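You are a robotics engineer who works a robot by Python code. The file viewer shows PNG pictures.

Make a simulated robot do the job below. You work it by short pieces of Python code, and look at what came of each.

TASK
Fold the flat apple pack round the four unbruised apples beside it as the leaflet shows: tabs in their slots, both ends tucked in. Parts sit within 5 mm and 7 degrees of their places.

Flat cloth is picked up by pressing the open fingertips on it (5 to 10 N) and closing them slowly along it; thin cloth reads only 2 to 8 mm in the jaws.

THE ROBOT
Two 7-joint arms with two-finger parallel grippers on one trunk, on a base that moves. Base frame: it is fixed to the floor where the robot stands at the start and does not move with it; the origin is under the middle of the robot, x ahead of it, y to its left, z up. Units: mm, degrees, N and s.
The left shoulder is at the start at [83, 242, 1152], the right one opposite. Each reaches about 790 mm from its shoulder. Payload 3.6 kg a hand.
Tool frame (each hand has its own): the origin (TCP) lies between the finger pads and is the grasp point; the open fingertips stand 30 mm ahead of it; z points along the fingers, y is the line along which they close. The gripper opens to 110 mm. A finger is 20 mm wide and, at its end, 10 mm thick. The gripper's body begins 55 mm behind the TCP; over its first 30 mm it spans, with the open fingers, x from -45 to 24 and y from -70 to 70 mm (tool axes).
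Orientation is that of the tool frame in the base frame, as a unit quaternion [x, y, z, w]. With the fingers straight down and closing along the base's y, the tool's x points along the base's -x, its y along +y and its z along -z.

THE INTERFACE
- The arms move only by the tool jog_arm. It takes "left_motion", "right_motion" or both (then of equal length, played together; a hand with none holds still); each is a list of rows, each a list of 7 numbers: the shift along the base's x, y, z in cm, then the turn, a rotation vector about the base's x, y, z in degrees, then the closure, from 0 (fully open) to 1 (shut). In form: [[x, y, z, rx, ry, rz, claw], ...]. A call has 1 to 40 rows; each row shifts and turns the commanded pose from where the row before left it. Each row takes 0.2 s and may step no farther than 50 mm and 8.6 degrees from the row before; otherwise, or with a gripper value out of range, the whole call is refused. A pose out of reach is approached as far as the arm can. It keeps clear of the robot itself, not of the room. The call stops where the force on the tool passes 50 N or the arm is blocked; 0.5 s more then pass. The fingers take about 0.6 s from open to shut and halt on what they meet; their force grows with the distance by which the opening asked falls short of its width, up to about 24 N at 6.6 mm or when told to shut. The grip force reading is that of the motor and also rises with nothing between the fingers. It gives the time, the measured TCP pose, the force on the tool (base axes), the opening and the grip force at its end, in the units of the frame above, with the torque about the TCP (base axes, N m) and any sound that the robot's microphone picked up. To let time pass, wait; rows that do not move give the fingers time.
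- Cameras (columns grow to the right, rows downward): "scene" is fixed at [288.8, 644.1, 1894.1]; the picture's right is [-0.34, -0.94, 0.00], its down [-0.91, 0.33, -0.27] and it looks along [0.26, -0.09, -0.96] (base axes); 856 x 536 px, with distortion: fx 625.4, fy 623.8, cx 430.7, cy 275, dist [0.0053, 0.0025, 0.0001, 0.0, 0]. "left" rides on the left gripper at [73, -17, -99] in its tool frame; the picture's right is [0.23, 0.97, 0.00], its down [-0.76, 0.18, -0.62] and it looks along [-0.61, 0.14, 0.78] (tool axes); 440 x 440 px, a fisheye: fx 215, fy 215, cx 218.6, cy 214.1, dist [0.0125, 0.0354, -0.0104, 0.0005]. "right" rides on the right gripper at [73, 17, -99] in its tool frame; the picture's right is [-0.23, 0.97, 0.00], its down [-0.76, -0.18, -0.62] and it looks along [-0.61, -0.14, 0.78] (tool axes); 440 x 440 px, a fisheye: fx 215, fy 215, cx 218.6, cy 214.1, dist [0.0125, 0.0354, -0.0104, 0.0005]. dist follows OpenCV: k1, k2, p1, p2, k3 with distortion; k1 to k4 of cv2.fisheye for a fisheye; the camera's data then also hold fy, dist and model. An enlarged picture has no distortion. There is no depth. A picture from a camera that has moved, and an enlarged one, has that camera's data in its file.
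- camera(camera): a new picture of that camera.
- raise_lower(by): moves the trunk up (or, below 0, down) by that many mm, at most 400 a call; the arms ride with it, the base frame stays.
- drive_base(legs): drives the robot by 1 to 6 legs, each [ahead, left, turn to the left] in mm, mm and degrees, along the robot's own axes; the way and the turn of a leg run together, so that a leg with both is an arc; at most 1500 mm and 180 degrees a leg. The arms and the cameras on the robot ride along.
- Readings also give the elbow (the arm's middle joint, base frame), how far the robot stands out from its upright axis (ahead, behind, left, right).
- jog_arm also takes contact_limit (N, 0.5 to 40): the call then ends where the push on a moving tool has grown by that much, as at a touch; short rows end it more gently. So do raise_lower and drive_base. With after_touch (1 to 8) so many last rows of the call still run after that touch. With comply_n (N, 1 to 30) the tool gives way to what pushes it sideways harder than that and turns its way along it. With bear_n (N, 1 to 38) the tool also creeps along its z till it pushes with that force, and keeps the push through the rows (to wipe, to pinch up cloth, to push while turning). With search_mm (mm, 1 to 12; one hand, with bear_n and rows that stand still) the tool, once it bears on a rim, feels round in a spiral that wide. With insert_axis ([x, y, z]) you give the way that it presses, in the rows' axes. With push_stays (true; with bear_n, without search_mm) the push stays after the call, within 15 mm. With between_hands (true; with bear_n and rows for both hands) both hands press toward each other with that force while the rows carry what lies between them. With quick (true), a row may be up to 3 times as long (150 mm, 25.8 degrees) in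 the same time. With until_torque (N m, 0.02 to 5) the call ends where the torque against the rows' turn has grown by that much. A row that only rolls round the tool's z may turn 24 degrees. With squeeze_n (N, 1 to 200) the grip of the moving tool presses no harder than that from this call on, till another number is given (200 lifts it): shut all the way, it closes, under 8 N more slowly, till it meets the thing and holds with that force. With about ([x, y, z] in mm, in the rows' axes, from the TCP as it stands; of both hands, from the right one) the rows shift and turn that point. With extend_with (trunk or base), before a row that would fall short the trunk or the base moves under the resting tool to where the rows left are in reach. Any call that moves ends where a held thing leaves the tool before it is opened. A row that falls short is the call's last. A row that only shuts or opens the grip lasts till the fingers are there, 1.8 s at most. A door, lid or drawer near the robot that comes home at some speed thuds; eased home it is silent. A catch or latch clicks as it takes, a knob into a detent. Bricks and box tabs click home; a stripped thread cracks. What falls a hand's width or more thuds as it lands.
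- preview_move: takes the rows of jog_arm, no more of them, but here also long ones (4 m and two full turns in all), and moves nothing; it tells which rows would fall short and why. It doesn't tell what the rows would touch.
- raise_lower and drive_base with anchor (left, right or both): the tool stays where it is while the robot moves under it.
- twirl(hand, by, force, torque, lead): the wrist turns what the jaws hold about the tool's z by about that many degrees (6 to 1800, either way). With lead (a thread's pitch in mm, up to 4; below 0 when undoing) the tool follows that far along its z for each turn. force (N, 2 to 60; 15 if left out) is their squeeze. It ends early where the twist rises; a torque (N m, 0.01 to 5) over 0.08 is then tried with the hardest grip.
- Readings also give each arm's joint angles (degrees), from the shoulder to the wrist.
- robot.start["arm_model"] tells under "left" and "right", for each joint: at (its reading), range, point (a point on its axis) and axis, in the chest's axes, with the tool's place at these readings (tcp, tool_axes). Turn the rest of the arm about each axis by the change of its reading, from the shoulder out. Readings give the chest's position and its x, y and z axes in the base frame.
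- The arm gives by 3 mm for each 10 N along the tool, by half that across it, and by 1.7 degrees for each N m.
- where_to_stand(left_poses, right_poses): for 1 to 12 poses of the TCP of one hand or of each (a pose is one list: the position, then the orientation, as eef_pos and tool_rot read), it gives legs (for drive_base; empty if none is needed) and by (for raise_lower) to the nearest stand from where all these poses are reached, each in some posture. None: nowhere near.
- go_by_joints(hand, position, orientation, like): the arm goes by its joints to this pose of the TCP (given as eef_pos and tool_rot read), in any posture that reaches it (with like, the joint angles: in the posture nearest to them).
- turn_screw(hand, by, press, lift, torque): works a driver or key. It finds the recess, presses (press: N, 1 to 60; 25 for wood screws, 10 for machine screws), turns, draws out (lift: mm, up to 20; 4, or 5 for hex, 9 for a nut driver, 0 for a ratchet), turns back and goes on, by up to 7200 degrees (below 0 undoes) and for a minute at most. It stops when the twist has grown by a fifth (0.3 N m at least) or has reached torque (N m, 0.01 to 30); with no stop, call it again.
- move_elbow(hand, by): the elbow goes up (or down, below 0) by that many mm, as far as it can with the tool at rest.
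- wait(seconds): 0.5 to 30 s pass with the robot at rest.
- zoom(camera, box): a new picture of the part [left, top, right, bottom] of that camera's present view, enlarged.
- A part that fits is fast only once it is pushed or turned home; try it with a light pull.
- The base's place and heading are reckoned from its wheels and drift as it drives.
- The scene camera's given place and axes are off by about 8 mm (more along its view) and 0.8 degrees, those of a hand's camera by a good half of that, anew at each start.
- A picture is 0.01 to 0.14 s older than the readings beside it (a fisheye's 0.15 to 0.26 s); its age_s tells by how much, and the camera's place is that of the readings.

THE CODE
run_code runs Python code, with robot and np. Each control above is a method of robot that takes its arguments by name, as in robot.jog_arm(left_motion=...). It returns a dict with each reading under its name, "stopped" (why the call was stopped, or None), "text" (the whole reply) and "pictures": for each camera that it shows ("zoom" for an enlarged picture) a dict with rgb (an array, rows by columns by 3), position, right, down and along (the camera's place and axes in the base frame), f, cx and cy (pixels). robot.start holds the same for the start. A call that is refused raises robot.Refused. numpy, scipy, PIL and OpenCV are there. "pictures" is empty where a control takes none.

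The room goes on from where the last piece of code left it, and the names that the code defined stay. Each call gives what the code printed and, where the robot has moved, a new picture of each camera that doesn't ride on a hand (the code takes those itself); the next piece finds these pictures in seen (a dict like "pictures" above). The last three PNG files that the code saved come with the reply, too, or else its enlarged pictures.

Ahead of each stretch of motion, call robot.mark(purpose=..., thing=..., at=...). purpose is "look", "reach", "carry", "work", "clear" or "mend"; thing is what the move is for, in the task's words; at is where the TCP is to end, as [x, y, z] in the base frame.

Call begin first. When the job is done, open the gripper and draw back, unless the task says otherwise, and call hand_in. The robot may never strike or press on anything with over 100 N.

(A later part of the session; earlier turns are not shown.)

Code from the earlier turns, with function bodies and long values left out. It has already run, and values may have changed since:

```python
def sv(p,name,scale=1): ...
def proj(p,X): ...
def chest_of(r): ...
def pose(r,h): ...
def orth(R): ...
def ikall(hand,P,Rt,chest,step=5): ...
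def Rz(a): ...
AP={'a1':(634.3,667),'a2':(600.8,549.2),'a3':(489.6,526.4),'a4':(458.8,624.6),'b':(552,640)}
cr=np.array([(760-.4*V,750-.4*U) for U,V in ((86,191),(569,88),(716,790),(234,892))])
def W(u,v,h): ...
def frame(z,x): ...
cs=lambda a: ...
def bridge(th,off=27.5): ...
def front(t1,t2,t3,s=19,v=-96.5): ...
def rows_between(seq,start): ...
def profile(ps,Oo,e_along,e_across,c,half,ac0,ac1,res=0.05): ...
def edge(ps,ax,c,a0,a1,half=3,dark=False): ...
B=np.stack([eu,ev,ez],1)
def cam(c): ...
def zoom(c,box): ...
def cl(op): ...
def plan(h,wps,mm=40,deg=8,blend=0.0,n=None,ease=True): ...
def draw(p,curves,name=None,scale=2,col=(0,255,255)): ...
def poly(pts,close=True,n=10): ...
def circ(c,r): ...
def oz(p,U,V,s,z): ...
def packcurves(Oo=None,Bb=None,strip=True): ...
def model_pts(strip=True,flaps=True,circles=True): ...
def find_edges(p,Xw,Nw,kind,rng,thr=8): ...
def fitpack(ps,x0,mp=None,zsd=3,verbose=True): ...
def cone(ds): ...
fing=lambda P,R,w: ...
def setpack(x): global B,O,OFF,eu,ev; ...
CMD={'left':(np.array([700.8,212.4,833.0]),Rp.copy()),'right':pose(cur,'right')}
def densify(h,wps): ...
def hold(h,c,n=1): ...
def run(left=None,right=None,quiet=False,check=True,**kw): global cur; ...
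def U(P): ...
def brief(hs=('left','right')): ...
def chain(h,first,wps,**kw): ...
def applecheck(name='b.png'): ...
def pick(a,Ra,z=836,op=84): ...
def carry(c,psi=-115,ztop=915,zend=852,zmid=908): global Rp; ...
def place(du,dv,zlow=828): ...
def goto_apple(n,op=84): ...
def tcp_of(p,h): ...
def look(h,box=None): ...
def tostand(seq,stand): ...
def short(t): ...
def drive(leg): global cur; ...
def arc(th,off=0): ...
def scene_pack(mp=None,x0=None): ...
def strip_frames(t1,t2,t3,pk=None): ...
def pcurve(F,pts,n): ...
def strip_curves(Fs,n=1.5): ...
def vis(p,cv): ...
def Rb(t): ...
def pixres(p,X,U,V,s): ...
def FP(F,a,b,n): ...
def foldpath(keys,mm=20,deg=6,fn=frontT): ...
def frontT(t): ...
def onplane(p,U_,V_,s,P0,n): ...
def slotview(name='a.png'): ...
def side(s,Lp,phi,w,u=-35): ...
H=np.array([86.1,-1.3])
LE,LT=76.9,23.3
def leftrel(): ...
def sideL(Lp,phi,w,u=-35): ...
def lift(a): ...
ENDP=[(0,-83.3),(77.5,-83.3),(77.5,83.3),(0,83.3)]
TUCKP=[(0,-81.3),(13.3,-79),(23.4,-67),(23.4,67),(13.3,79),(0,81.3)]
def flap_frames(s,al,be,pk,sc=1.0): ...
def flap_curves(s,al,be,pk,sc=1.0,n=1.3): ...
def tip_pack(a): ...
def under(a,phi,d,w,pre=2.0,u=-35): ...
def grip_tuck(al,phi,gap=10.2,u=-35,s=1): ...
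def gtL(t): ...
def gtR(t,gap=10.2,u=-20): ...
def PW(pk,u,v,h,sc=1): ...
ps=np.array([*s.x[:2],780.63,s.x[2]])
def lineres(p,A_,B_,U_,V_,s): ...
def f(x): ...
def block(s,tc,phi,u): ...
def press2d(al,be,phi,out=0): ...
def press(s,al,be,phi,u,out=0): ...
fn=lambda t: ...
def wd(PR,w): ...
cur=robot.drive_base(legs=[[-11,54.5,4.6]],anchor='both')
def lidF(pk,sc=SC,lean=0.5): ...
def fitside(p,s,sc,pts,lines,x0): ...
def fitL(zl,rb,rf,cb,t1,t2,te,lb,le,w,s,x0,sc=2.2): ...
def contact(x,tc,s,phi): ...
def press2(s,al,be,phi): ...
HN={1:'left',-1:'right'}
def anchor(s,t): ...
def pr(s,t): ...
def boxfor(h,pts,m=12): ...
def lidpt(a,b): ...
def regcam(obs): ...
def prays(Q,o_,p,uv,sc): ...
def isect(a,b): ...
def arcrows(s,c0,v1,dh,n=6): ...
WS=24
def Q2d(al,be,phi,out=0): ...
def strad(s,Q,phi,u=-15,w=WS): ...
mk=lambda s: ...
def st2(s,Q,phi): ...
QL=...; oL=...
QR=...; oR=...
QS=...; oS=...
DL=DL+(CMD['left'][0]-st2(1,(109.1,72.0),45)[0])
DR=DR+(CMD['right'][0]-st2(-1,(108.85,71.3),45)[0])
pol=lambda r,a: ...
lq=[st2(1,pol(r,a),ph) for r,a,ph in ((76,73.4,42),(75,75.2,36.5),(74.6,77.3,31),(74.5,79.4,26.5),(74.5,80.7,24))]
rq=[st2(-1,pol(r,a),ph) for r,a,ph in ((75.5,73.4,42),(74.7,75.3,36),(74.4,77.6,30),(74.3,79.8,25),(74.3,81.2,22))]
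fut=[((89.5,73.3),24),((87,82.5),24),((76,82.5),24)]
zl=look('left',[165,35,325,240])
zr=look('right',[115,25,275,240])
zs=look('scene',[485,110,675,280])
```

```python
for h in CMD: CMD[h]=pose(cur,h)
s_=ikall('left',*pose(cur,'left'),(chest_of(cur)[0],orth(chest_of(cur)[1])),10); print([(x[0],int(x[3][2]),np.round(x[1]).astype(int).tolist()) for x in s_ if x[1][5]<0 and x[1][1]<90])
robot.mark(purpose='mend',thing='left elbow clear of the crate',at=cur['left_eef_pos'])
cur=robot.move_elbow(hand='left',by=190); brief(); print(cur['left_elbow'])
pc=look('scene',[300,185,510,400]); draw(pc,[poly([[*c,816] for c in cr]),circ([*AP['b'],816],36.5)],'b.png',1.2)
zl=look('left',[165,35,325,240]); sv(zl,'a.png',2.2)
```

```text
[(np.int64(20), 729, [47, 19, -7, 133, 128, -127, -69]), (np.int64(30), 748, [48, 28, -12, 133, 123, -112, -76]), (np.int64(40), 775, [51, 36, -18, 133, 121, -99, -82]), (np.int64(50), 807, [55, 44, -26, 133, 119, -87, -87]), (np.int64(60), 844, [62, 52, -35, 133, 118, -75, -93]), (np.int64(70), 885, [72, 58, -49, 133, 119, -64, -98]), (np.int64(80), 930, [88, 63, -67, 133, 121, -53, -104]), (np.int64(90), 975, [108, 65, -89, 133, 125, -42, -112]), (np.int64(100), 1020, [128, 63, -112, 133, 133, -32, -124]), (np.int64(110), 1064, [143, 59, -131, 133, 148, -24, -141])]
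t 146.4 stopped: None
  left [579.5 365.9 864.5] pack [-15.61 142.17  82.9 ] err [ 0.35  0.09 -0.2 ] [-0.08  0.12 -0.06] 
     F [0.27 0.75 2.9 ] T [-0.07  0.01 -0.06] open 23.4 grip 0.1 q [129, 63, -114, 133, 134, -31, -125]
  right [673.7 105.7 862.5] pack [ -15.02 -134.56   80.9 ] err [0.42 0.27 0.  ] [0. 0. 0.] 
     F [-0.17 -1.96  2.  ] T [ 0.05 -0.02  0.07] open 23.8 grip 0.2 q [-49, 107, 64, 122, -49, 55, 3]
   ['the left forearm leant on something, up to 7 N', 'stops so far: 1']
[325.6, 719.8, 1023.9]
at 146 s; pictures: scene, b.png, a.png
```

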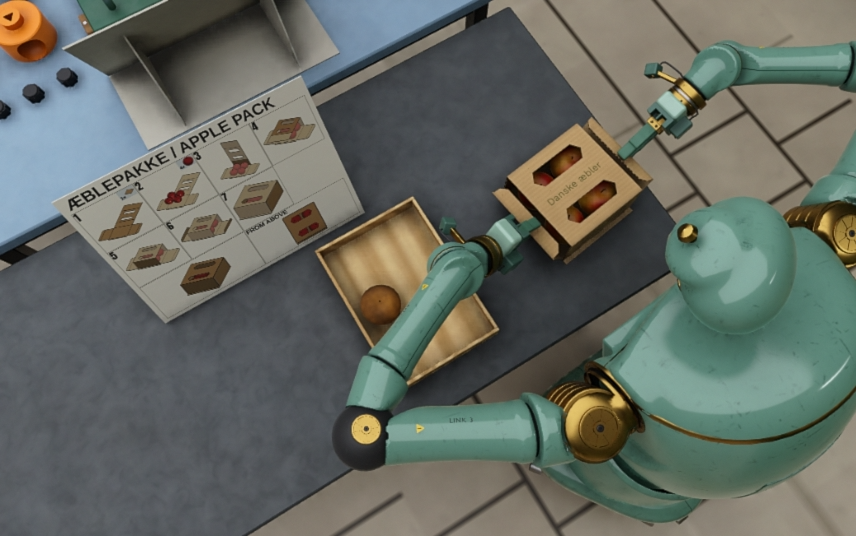

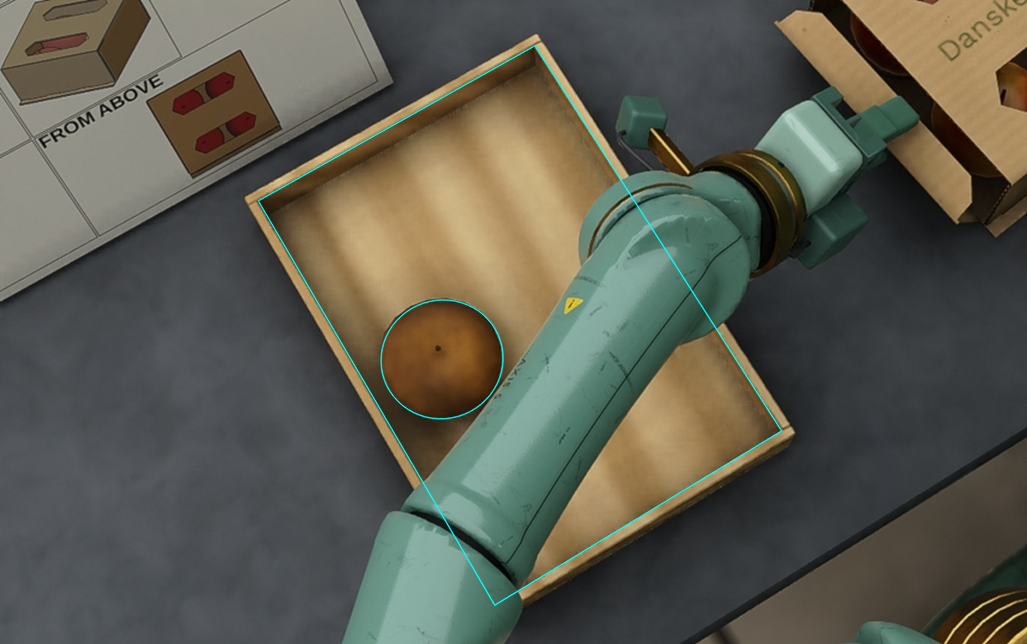

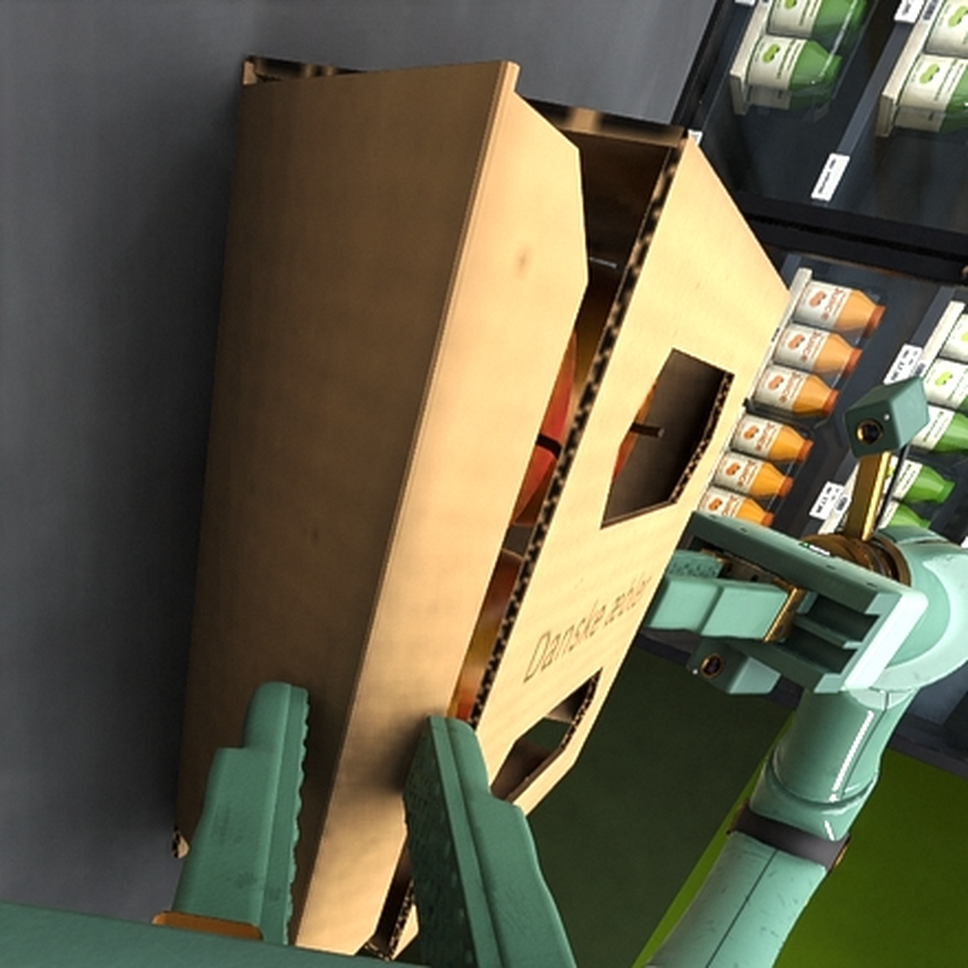

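```python
QL,oL=regcam([(zl,2.2,ab,uv) for ab,uv in (((0,86.3),(688,128)),((0,-86.3),(790,290)),((58.4,45.6),(602,528)),((22.8,45.6),(673,348)),((22.8,-45.6),(735,373)),((58.4,-45.6),(676,501)),((114.3,-45.6),(605,666)),((172.7,-86.3),(577,762)))])
QR,oR=regcam([(zr,2.2,ab,uv) for ab,uv in (((0,-86.3),(283,125)),((0,86.3),(199,328)),((58.4,-45.6),(379,550)),((22.8,-45.6),(306,368)),((22.8,45.6),(253,403)),((58.4,45.6),(311,529)),((114.3,45.6),(381,689)))])
for nm,a,b in (('L tip',prays(QL,oL,zl,(588,279),2.2),prays(QS,oS,zs,(306,375),1.5)),('L crease',prays(QL,oL,zl,(502,60),2.2),prays(QS,oS,zs,(230,390),1.5)),
               ('R tip',prays(QR,oR,zr,(402,277),2.2),prays(QS,oS,zs,(685,82),1.5)),('R crease',prays(QR,oR,zr,(483,17),2.2),prays(QS,oS,zs,(987,327),1.5))):
    q=isect(a,b); d=np.array([abs(q[0]),q[1]])-H; print(nm,q,'radius',np.linalg.norm(d).round(1),'angle',np.degrees(np.arctan2(d[1],d[0])).round(1))
for Q,o_,p,w,s in ((QL,oL,zl,cur['left_opening'],1),(QR,oR,zr,cur['right_opening'],-1)):
    P,R=p['tcp']; z=Q.T@R[:,2]; print('pad edges',[Q.T@(P+R@[0,k*w/2,30]-o_) for k in (s,-s)],'phi',np.degrees(np.arctan2(-z[2],-s*z[1])))
    z=B.T@CMD[HN[s]][1][:,2]; print(np.degrees(np.arctan2(-z[2],-s*z[1])))
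```

```text
reg [-4.08  1.89  2.86  0.17  0.55  0.24] 0.58
reg [-3.38 -0.72 -0.05 -0.45 -0.11  0.29] 0.55
L tip [98.65 75.81] radius 78.1 angle 80.8
L crease [121.42  65.27] radius 75.4 angle 62.0
R tip [-99.99  74.1 ] radius 76.7 angle 79.6
R crease [-123.51   65.58] radius 76.6 angle 60.8
pad edges [array([-12.07, 105.83,  73.51]), array([-11.77, 118.38,  53.76])] phi 32.44717793316647
32.89575900134399
pad edges [array([ -13.15, -104.33,   72.67]), array([ -13.08, -116.61,   52.29])] phi 31.06748096766237
31.622049303987243
at 146 s; pictures: none, as the robot has not moved
```

```python
WL,WR=23.4,23.8
DL=DL+(CMD['left'][0]-st2(1,(105.8,73.5),32.7)[0]); DR=DR+(CMD['right'][0]-st2(-1,(104.3,72.7),31.4)[0]); print(B.T@DL,B.T@DR)
lq=[st2(1,pol(r,a),ph) for r,a,ph in ((76.2,77,32),(75.1,80.2,31),(74.7,82.8,30))]
rq=[st2(-1,pol(r,a),ph) for r,a,ph in ((75.6,77.7,30),(75.0,80.6,28),(74.8,82.8,26))]
robot.mark(purpose='work',thing='apple pack ends',at=st2(1,(76,82.5),30)[0].tolist())
run(left=lq,right=rq); print(cur['left_elbow'],cur['right_elbow'])
def views():
    global zl,zr,zs
    zl=look('left',[165,35,325,240]); sv(zl,'a.png',2.2)
    zr=look('right',[115,25,275,240]); sv(np.clip(zr['rgb']*1.3,0,255).astype(np.uint8),'b.png',2.2)
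    zs=look('scene',[485,110,675,280]); sv(zs,'c.png',1.5)
views()
```

```text
[-0.96  4.72  3.24] [-0.44  1.28  2.73]
t 147.5 stopped: None
  left [583.2 356.6 862.2] pack [-15.27 132.17  80.6 ] err [ 0.68  0.16 -0.32] [-0.22 -0.06  0.09] 
     F [-0.34  1.72  2.8 ] T [-0.03  0.02  0.04] open 23.8 grip 2.0 q [126, 62, -113, 132, 136, -28, -130]
  right [672.  113.  859.1] pack [ -14.15 -127.11   77.5 ] err [ 1.29 -0.73 -0.59] [-0.1   0.19  0.15] 
     F [-0.62 -2.01  0.6 ] T [0.02 0.02 0.04] open 24.5 grip 2.0 q [-51, 107, 62, 121, -40, 52, -5]
   ['stops so far: 1']
[333.0, 718.1, 1018.7] [583.4, -288.8, 1006.8]
at 147 s; pictures: scene, a.png, b.png, c.png
```

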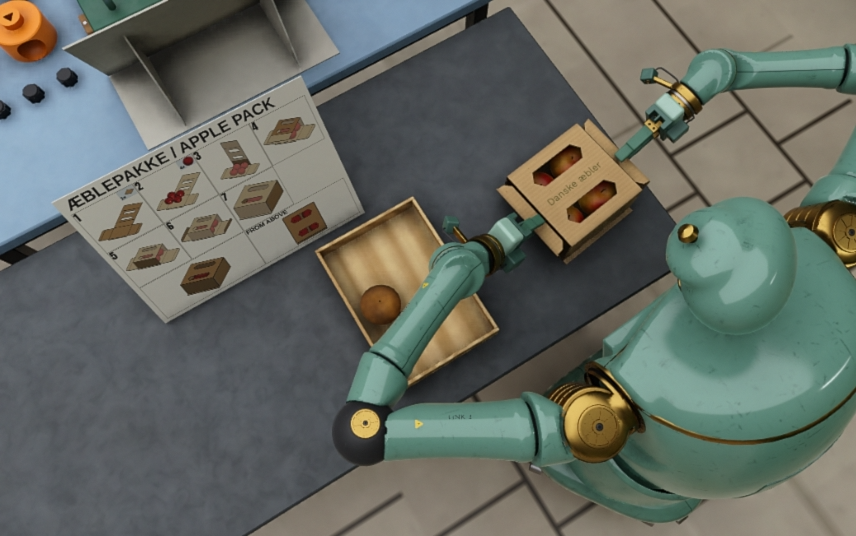

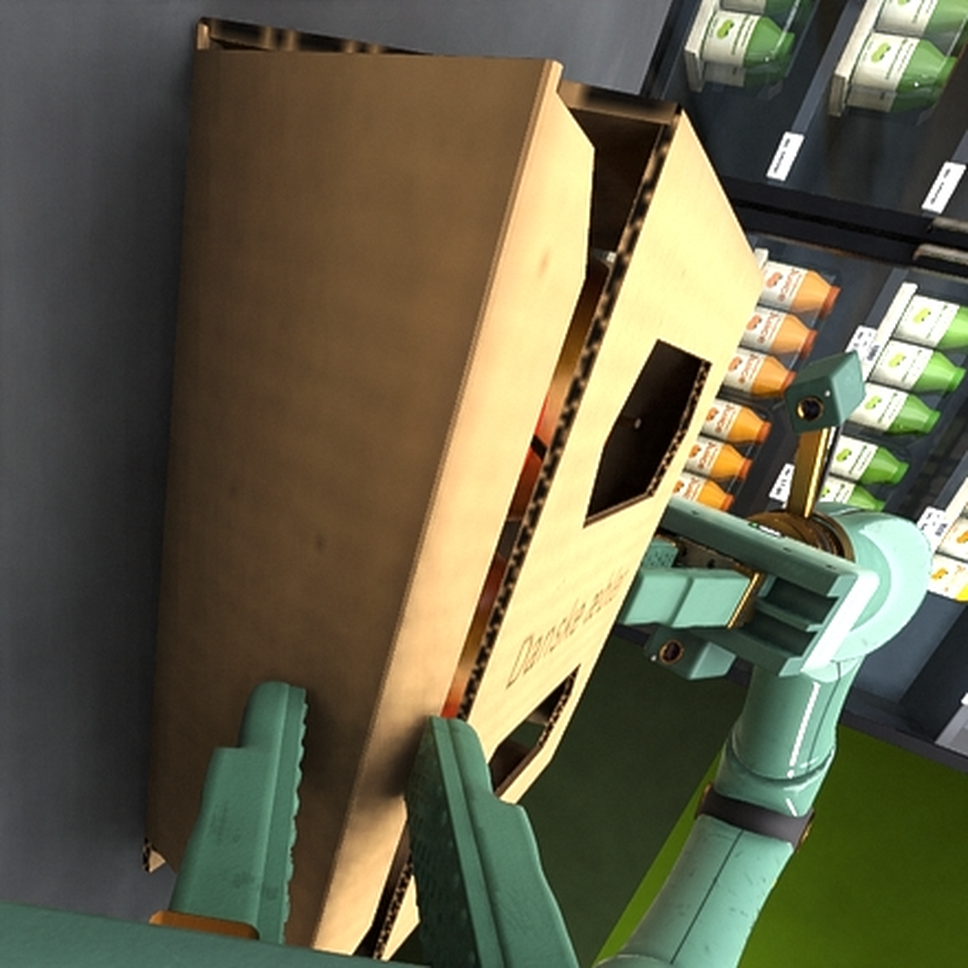

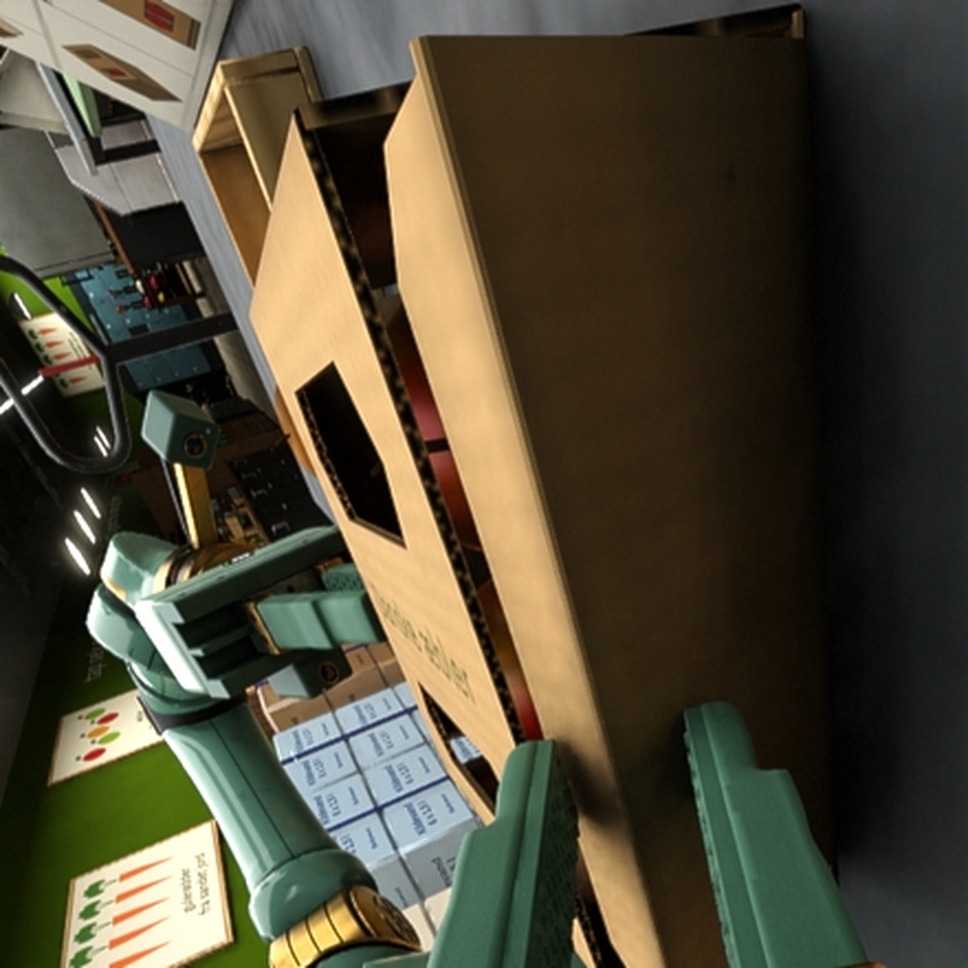

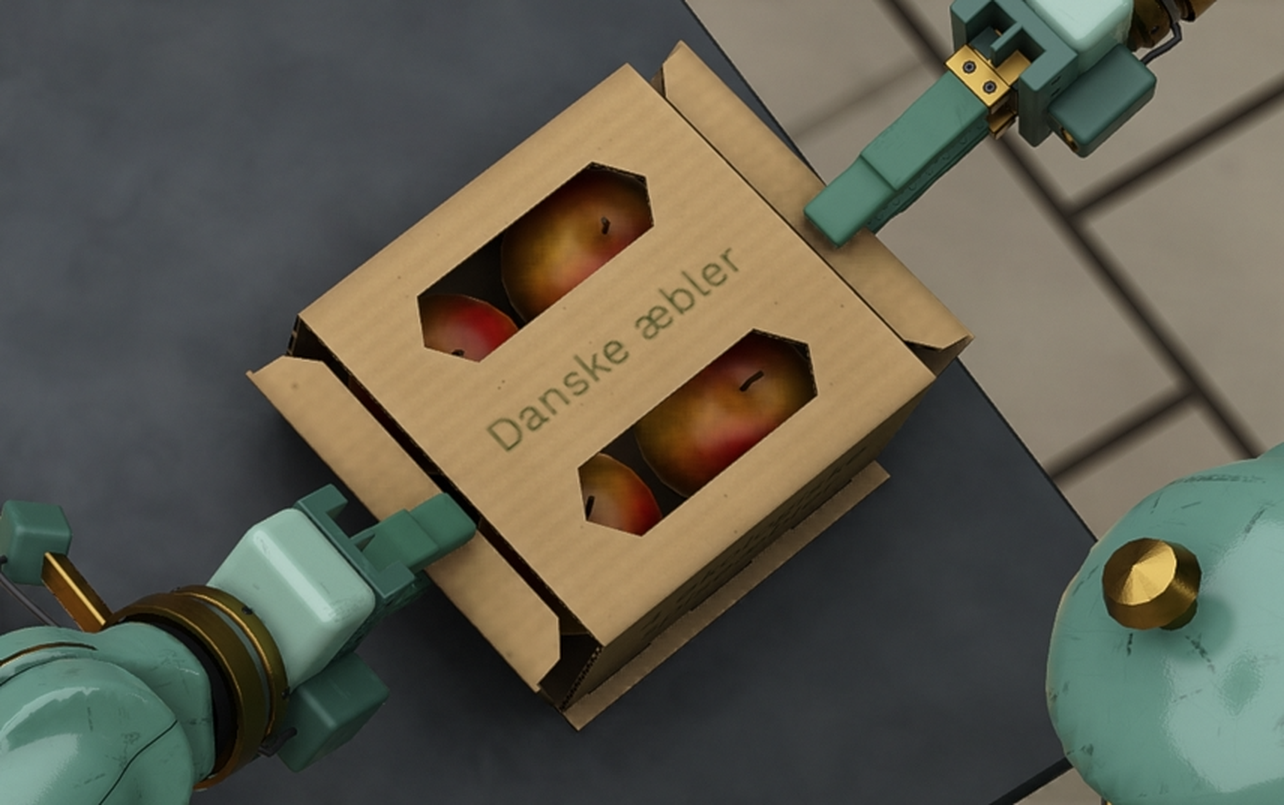

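```python
print(cur['left_elbow'],cur['right_elbow'])
views()
```

```text
[333.0, 718.1, 1018.7] [583.4, -288.8, 1006.8]
at 147 s; pictures: a.png, b.png, c.png
```

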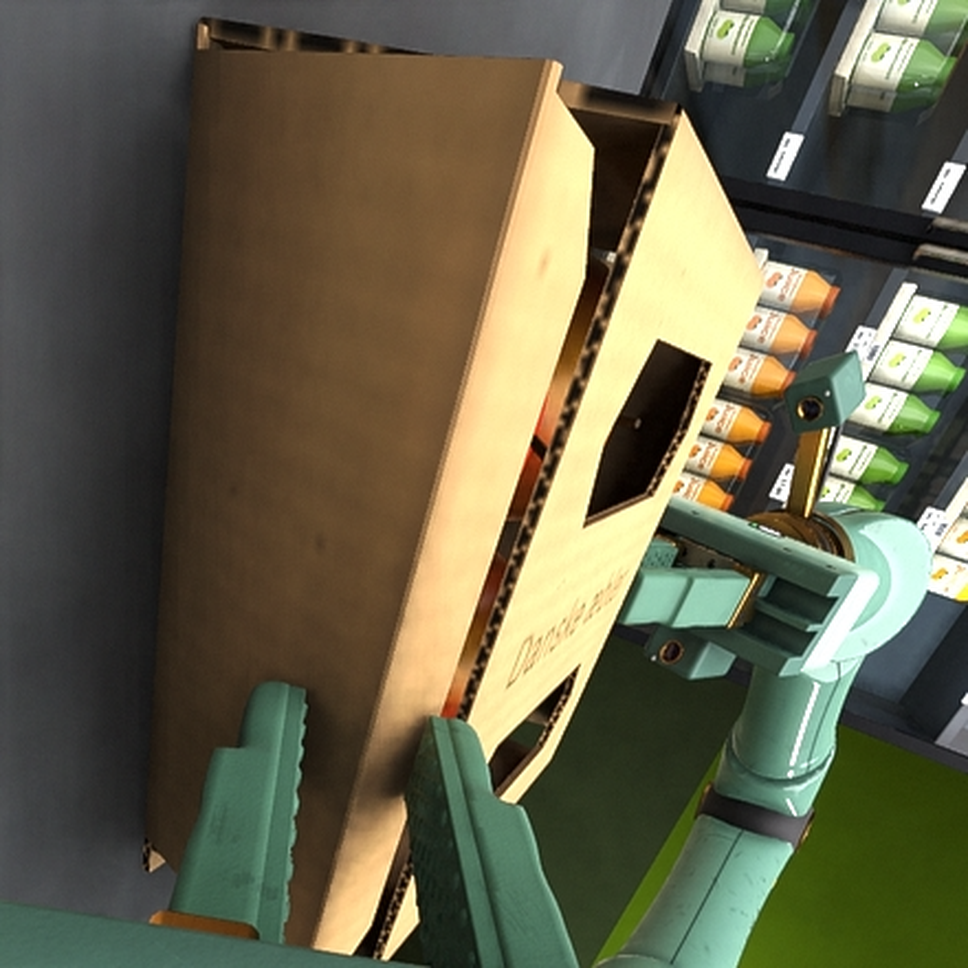

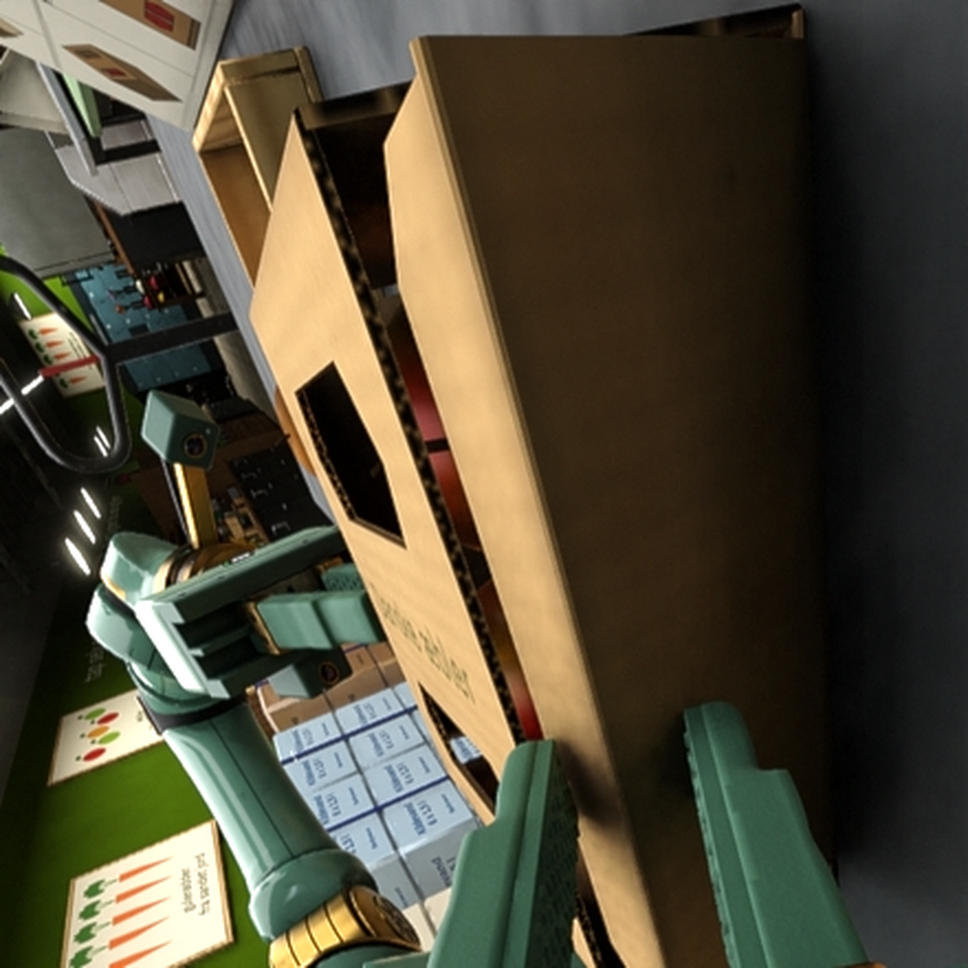

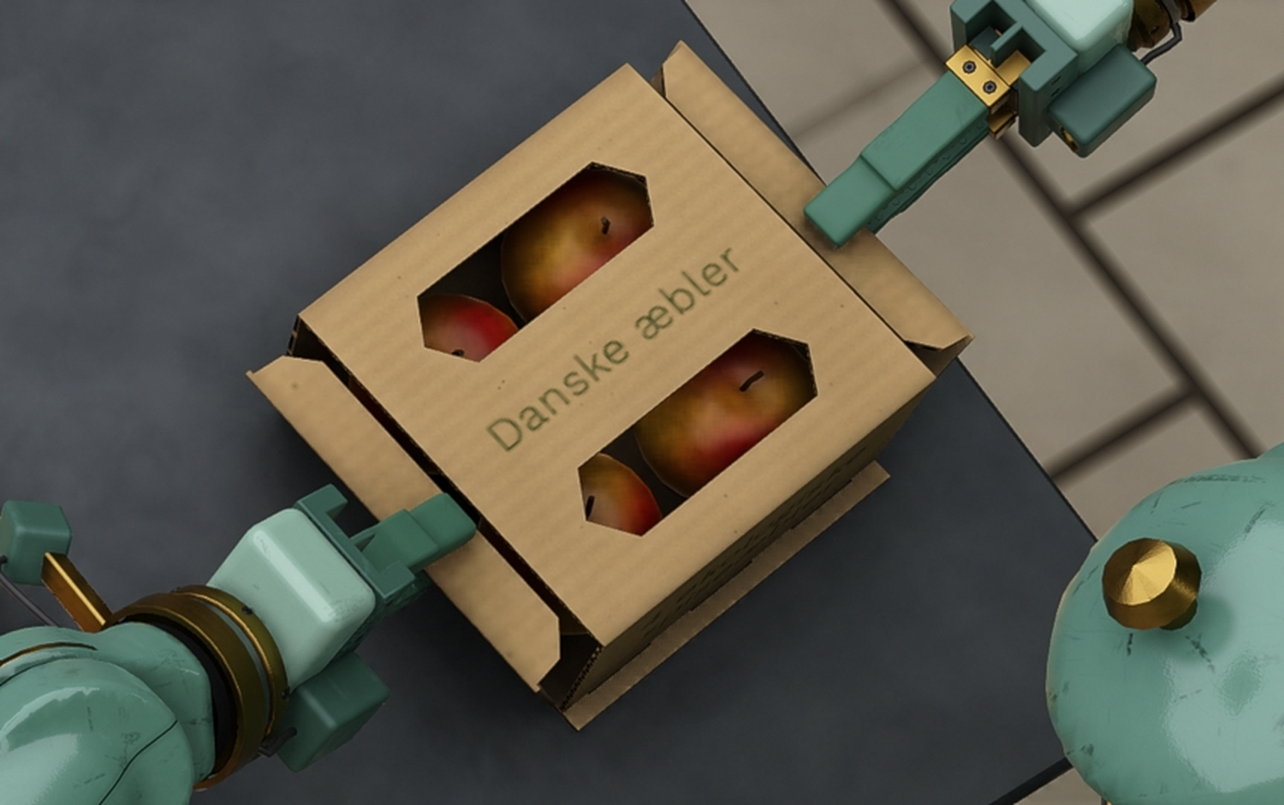

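```python
robot.mark(purpose='work',thing='apple pack ends',at=list(map(float,st2(1,(75.5,82.5),30)[0])))
L=plan('left',[st2(1,(89.7,73.4),30)],n=3); R=plan('right',[st2(-1,(89.5,73.5),26)],n=3)
run(left=L,right=R,contact_limit=6)
print(cur['left_elbow'],cur['right_elbow'])
views()
```

```text
t 148.4 stopped: None
  left [584.4 351.6 864.6] pack [-15.84 127.06  83.  ] err [0.12 0.81 1.49] [-0.07 -0.1  -0.17] 
     F [0.55 1.82 2.7 ] T [0.03 0.01 0.02] open 24.1 grip 2.8 q [127, 60, -113, 132, 135, -27, -129]
  right [668.9 118.3 860.5] pack [ -15.27 -121.07   78.9 ] err [ 0.16 -0.67  0.22] [-0.13  0.04  0.19] 
     F [-0.99 -3.05  4.3 ] T [0.03 0.01 0.02] open 24.5 grip 1.9 q [-51, 108, 62, 122, -40, 51, -4]
   ['stops so far: 1']
[339.7, 717.1, 1022.2] [585.5, -288.9, 1007.8]
at 148 s; pictures: scene, a.png, b.png, c.png
```

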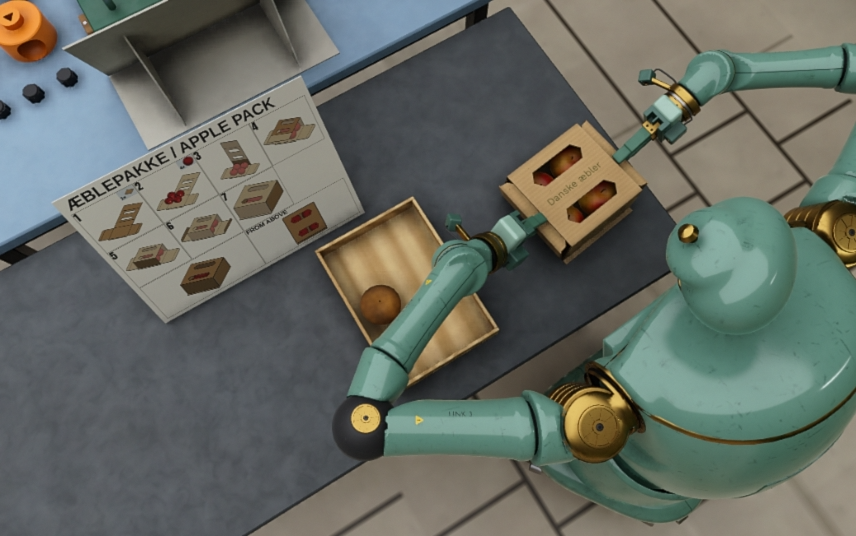

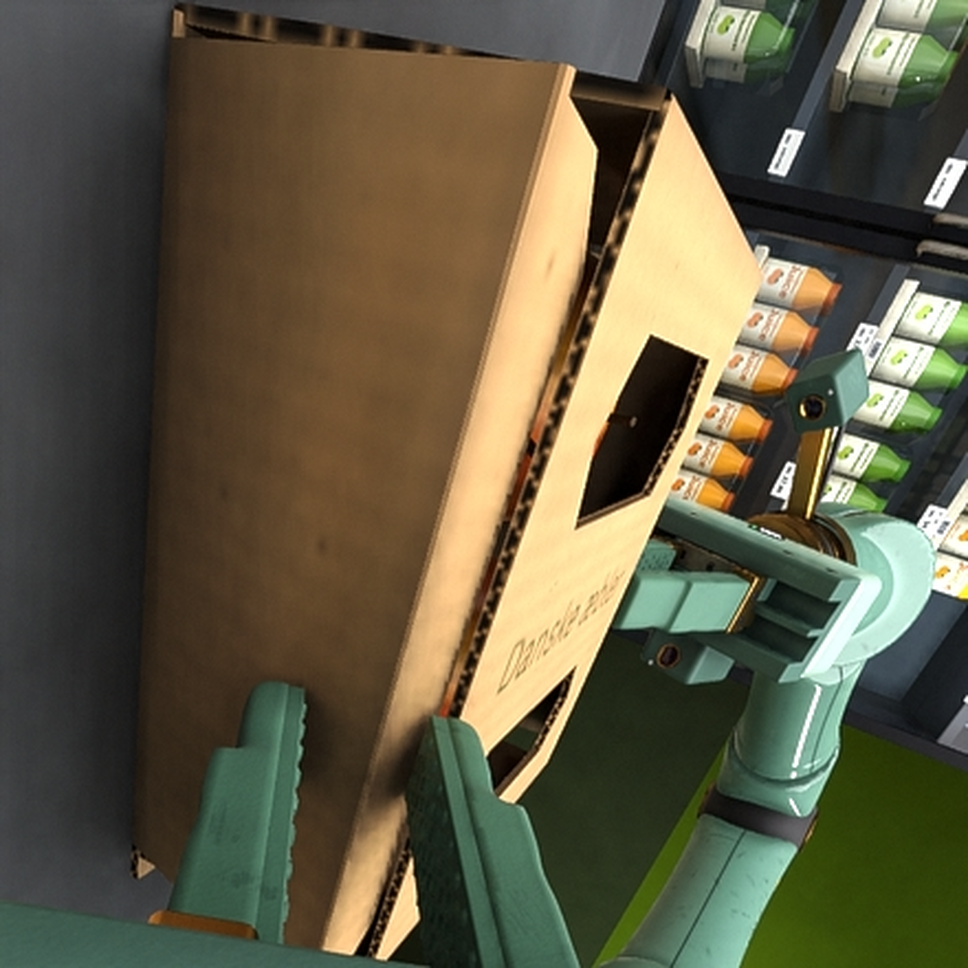

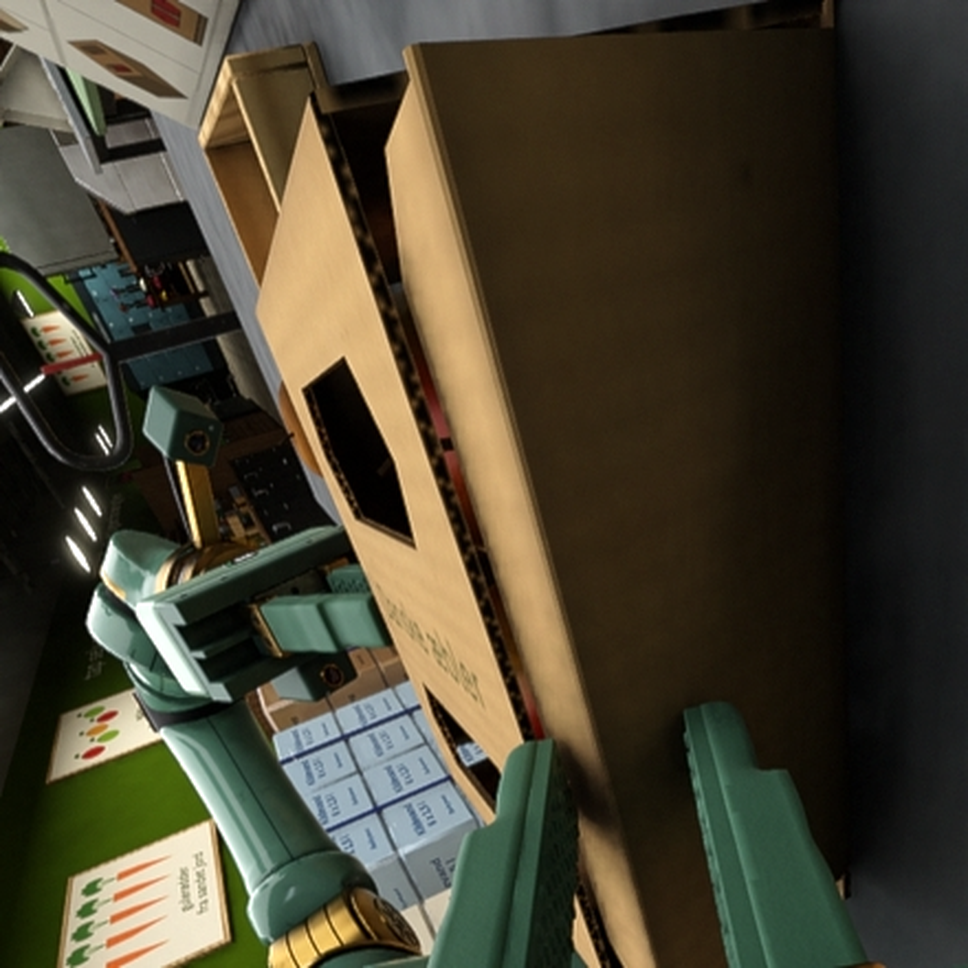

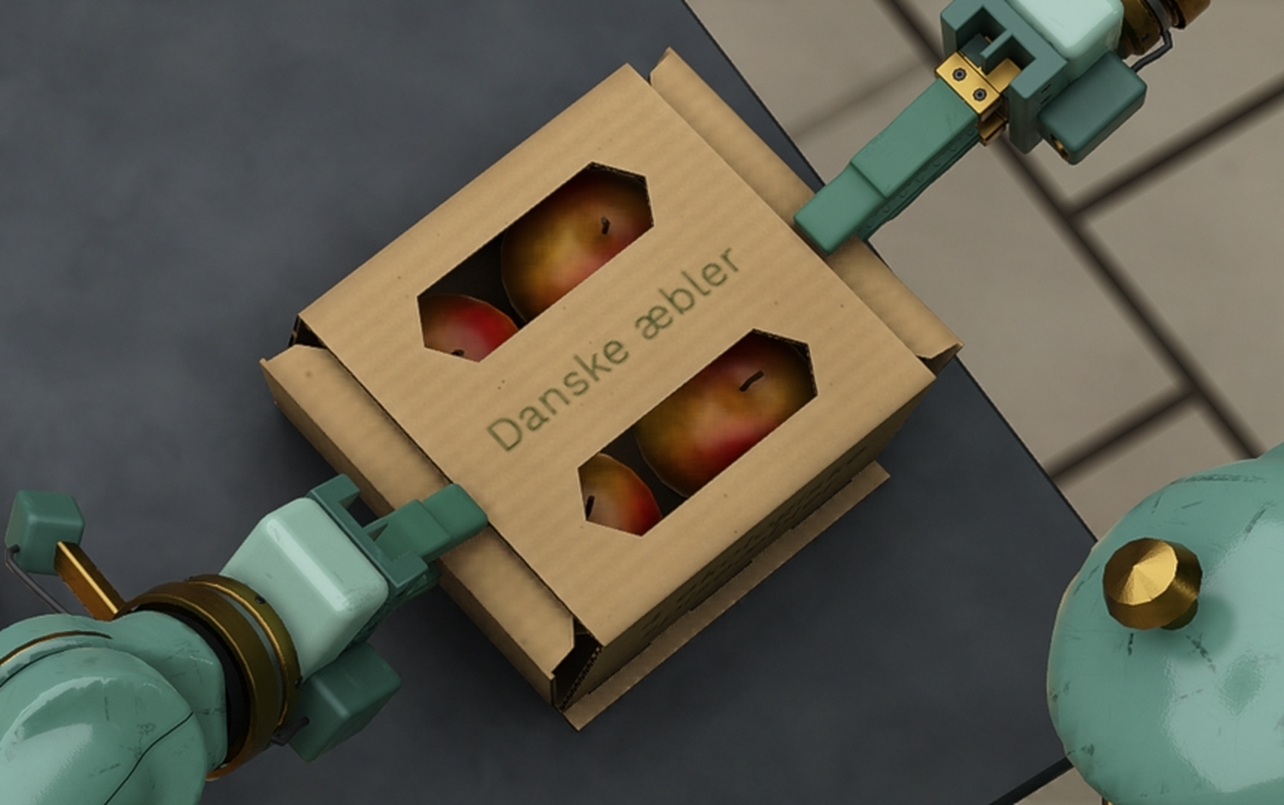

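```python
print(WL,WR,WS,DL,DR,ps)
z1=look('scene',[495,170,580,268]); z2=look('scene',[575,113,655,200])
sv(z1,'a.png',2); sv(z2,'b.png',2)
```

```text
23.4 23.8 24 [-2.5   4.11  3.24] [-0.84  1.05  2.73] [642.69 237.82 780.63  19.75]
at 148 s; pictures: a.png, b.png
```

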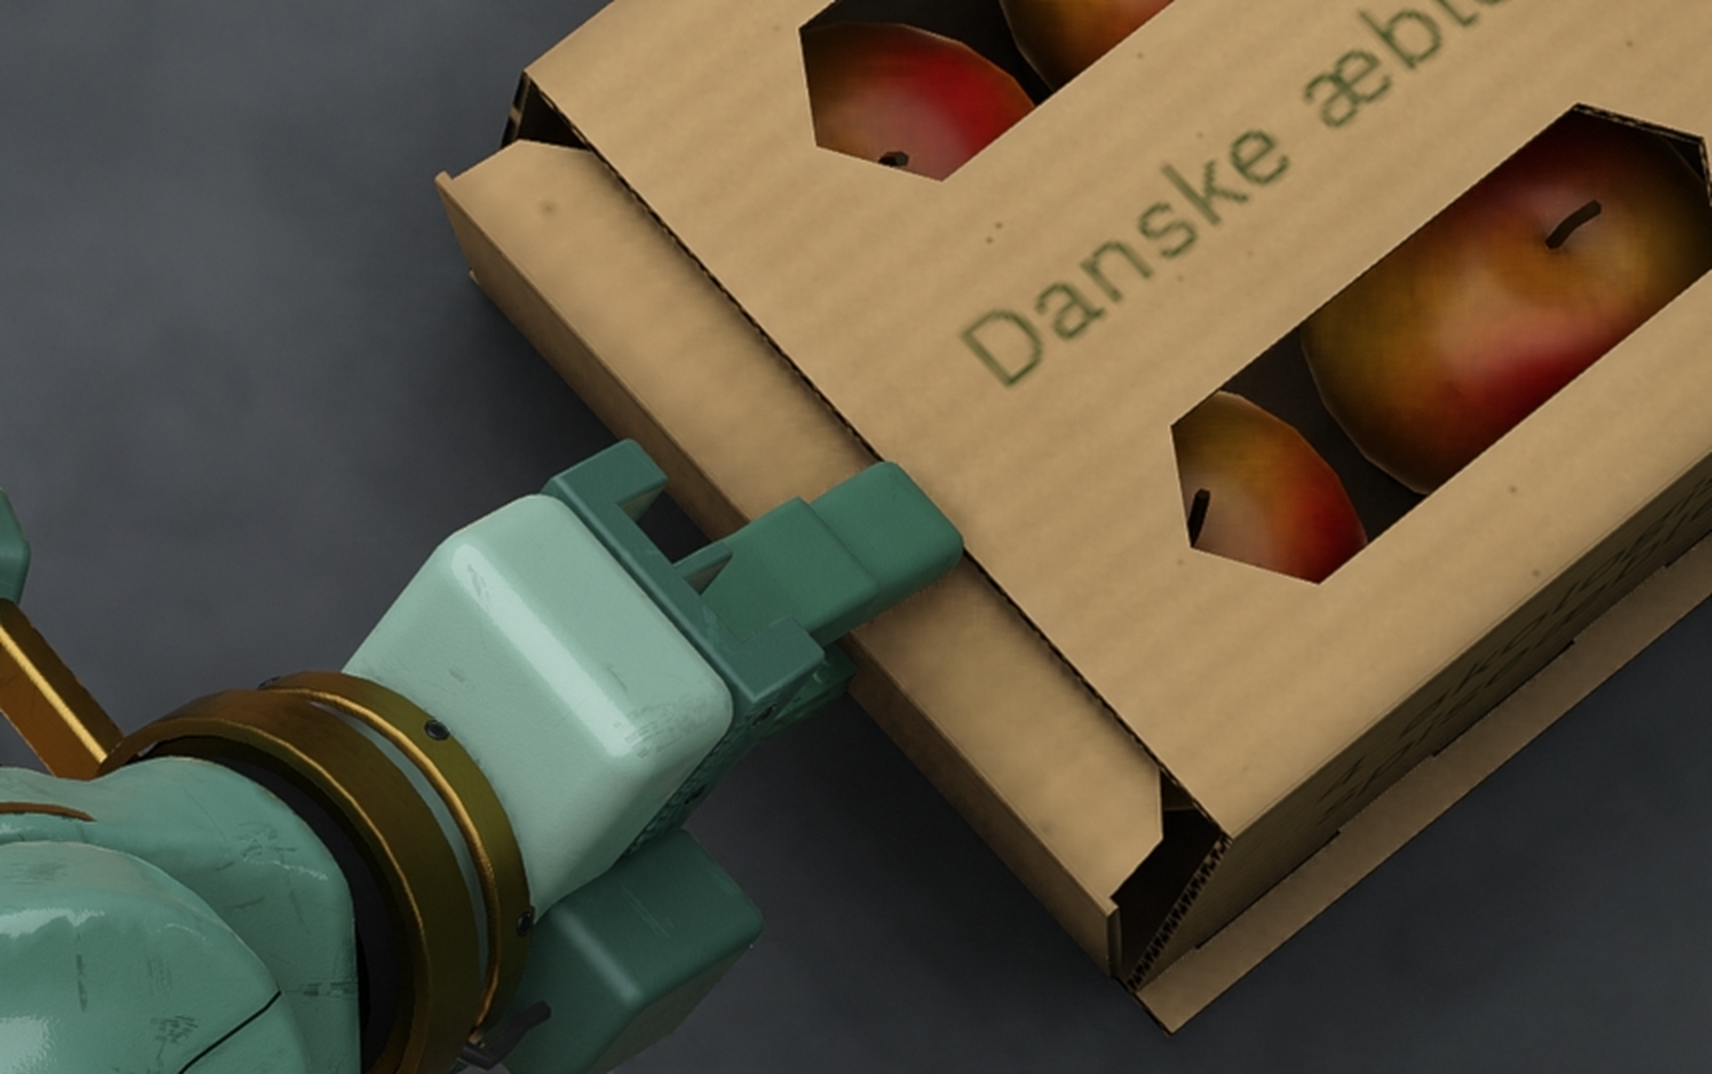

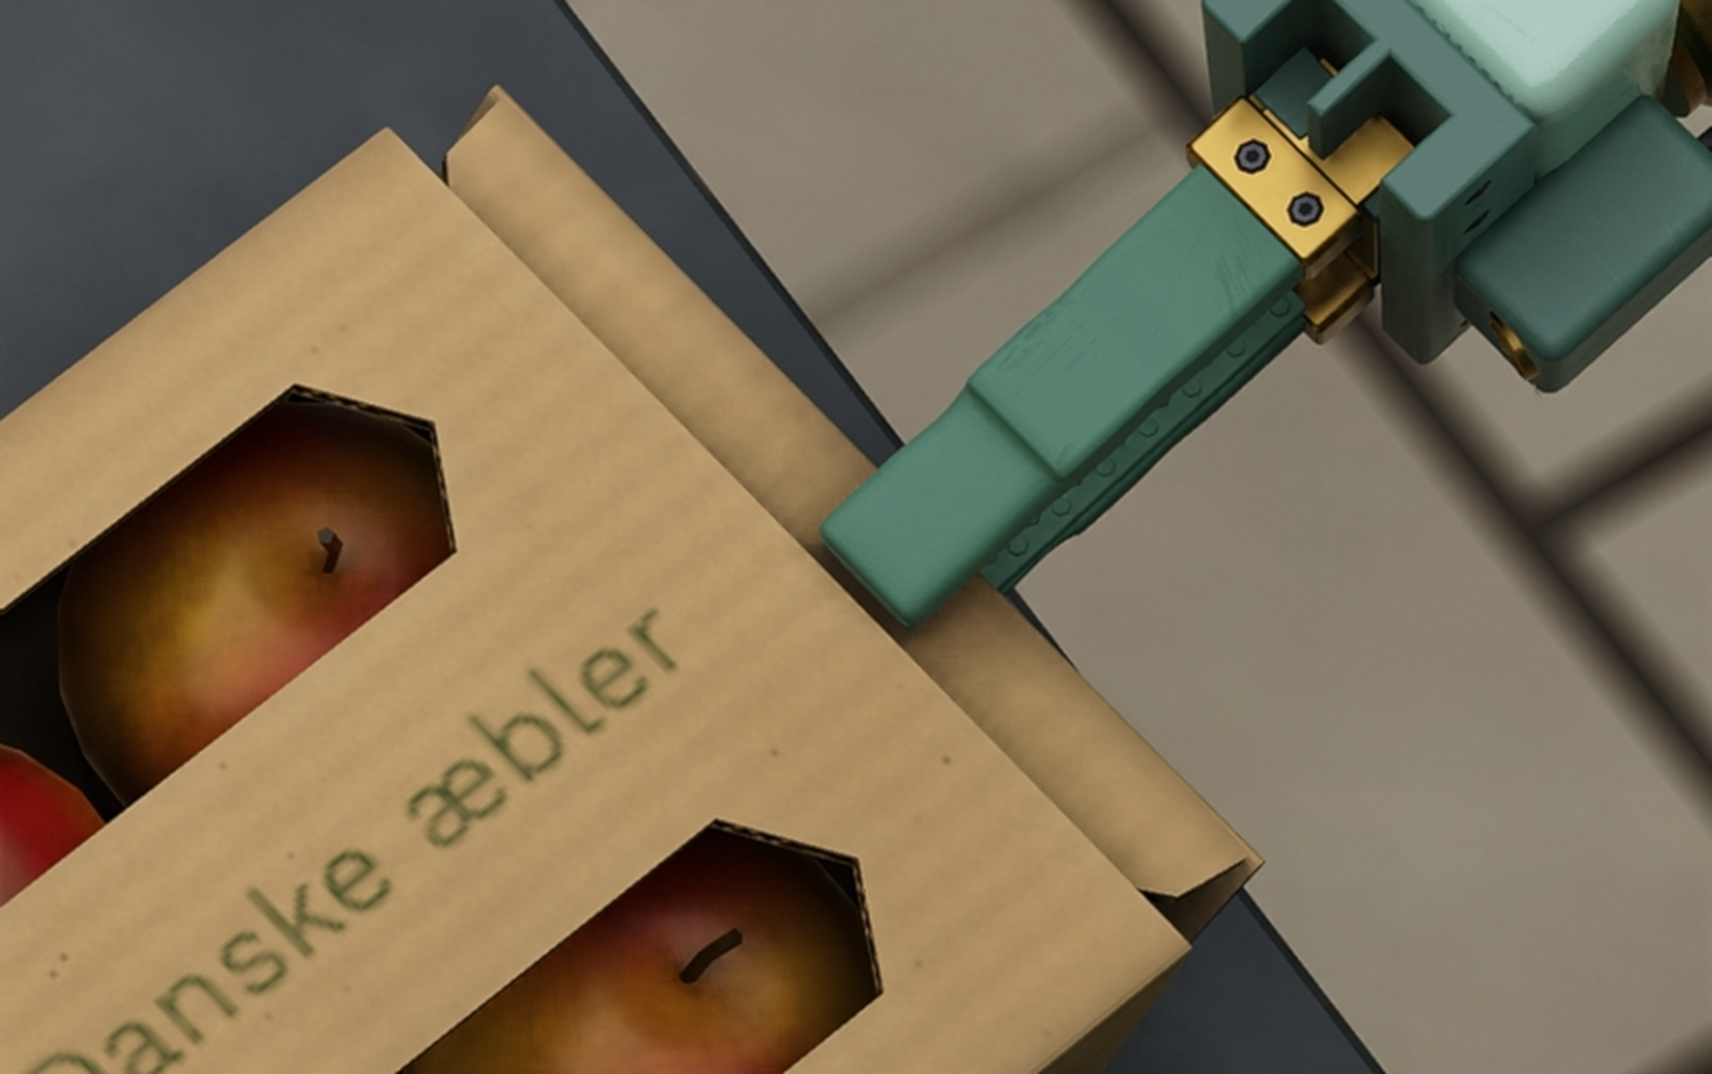

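```python
print(ENDP,TUCKP)
for s,z,pts in ((1,z1,[(436,179),(1109,912)]),(-1,z2,[(497,86),(1265,860)])):
    pts=(np.array(pts)+.5)/2-.5
    for al in np.arange(71,79,1.0):
        c=flap_curves(s,al,al+100,ps,n=-1.3)[0]
        uv=proj(z,c)
        d=[np.min(np.linalg.norm(uv-p,axis=1)) for p in pts]
        print(s,al,np.round(d,1), 'tip v',round(pol(LE,al)[0]-LT,1))
draw(z1,flap_curves(1,75,105,ps,n=-1.3),'a.png',1.6);draw(z2,flap_curves(-1,75,105,ps,n=-1.3),'b.png',1.6);
```

```text
[(0, -83.3), (77.5, -83.3), (77.5, 83.3), (0, 83.3)] [(0, -81.3), (13.3, -79), (23.4, -67), (23.4, 67), (13.3, 79), (0, 81.3)]
1 71.0 [14.5 17. ] tip v 87.8
1 72.0 [10.6 12.8] tip v 86.6
1 73.0 [7.1 8.8] tip v 85.3
1 74.0 [4.  5.1] tip v 84.0
1 75.0 [2.  2.3] tip v 82.7
1 76.0 [4.2 1.5] tip v 81.4
1 77.0 [7.6 3. ] tip v 80.1
1 78.0 [10.9  5.3] tip v 78.8
-1 71.0 [ 7.6 10.1] tip v 87.8
-1 72.0 [ 9.9 10.1] tip v 86.6
-1 73.0 [9.8 7.1] tip v 85.3
-1 74.0 [7.  4.5] tip v 84.0
-1 75.0 [4.9 3.4] tip v 82.7
-1 76.0 [4.5 5. ] tip v 81.4
-1 77.0 [6.2 8. ] tip v 80.1
-1 78.0 [ 9.  11.3] tip v 78.8
at 148 s; pictures: a.png, b.png
```

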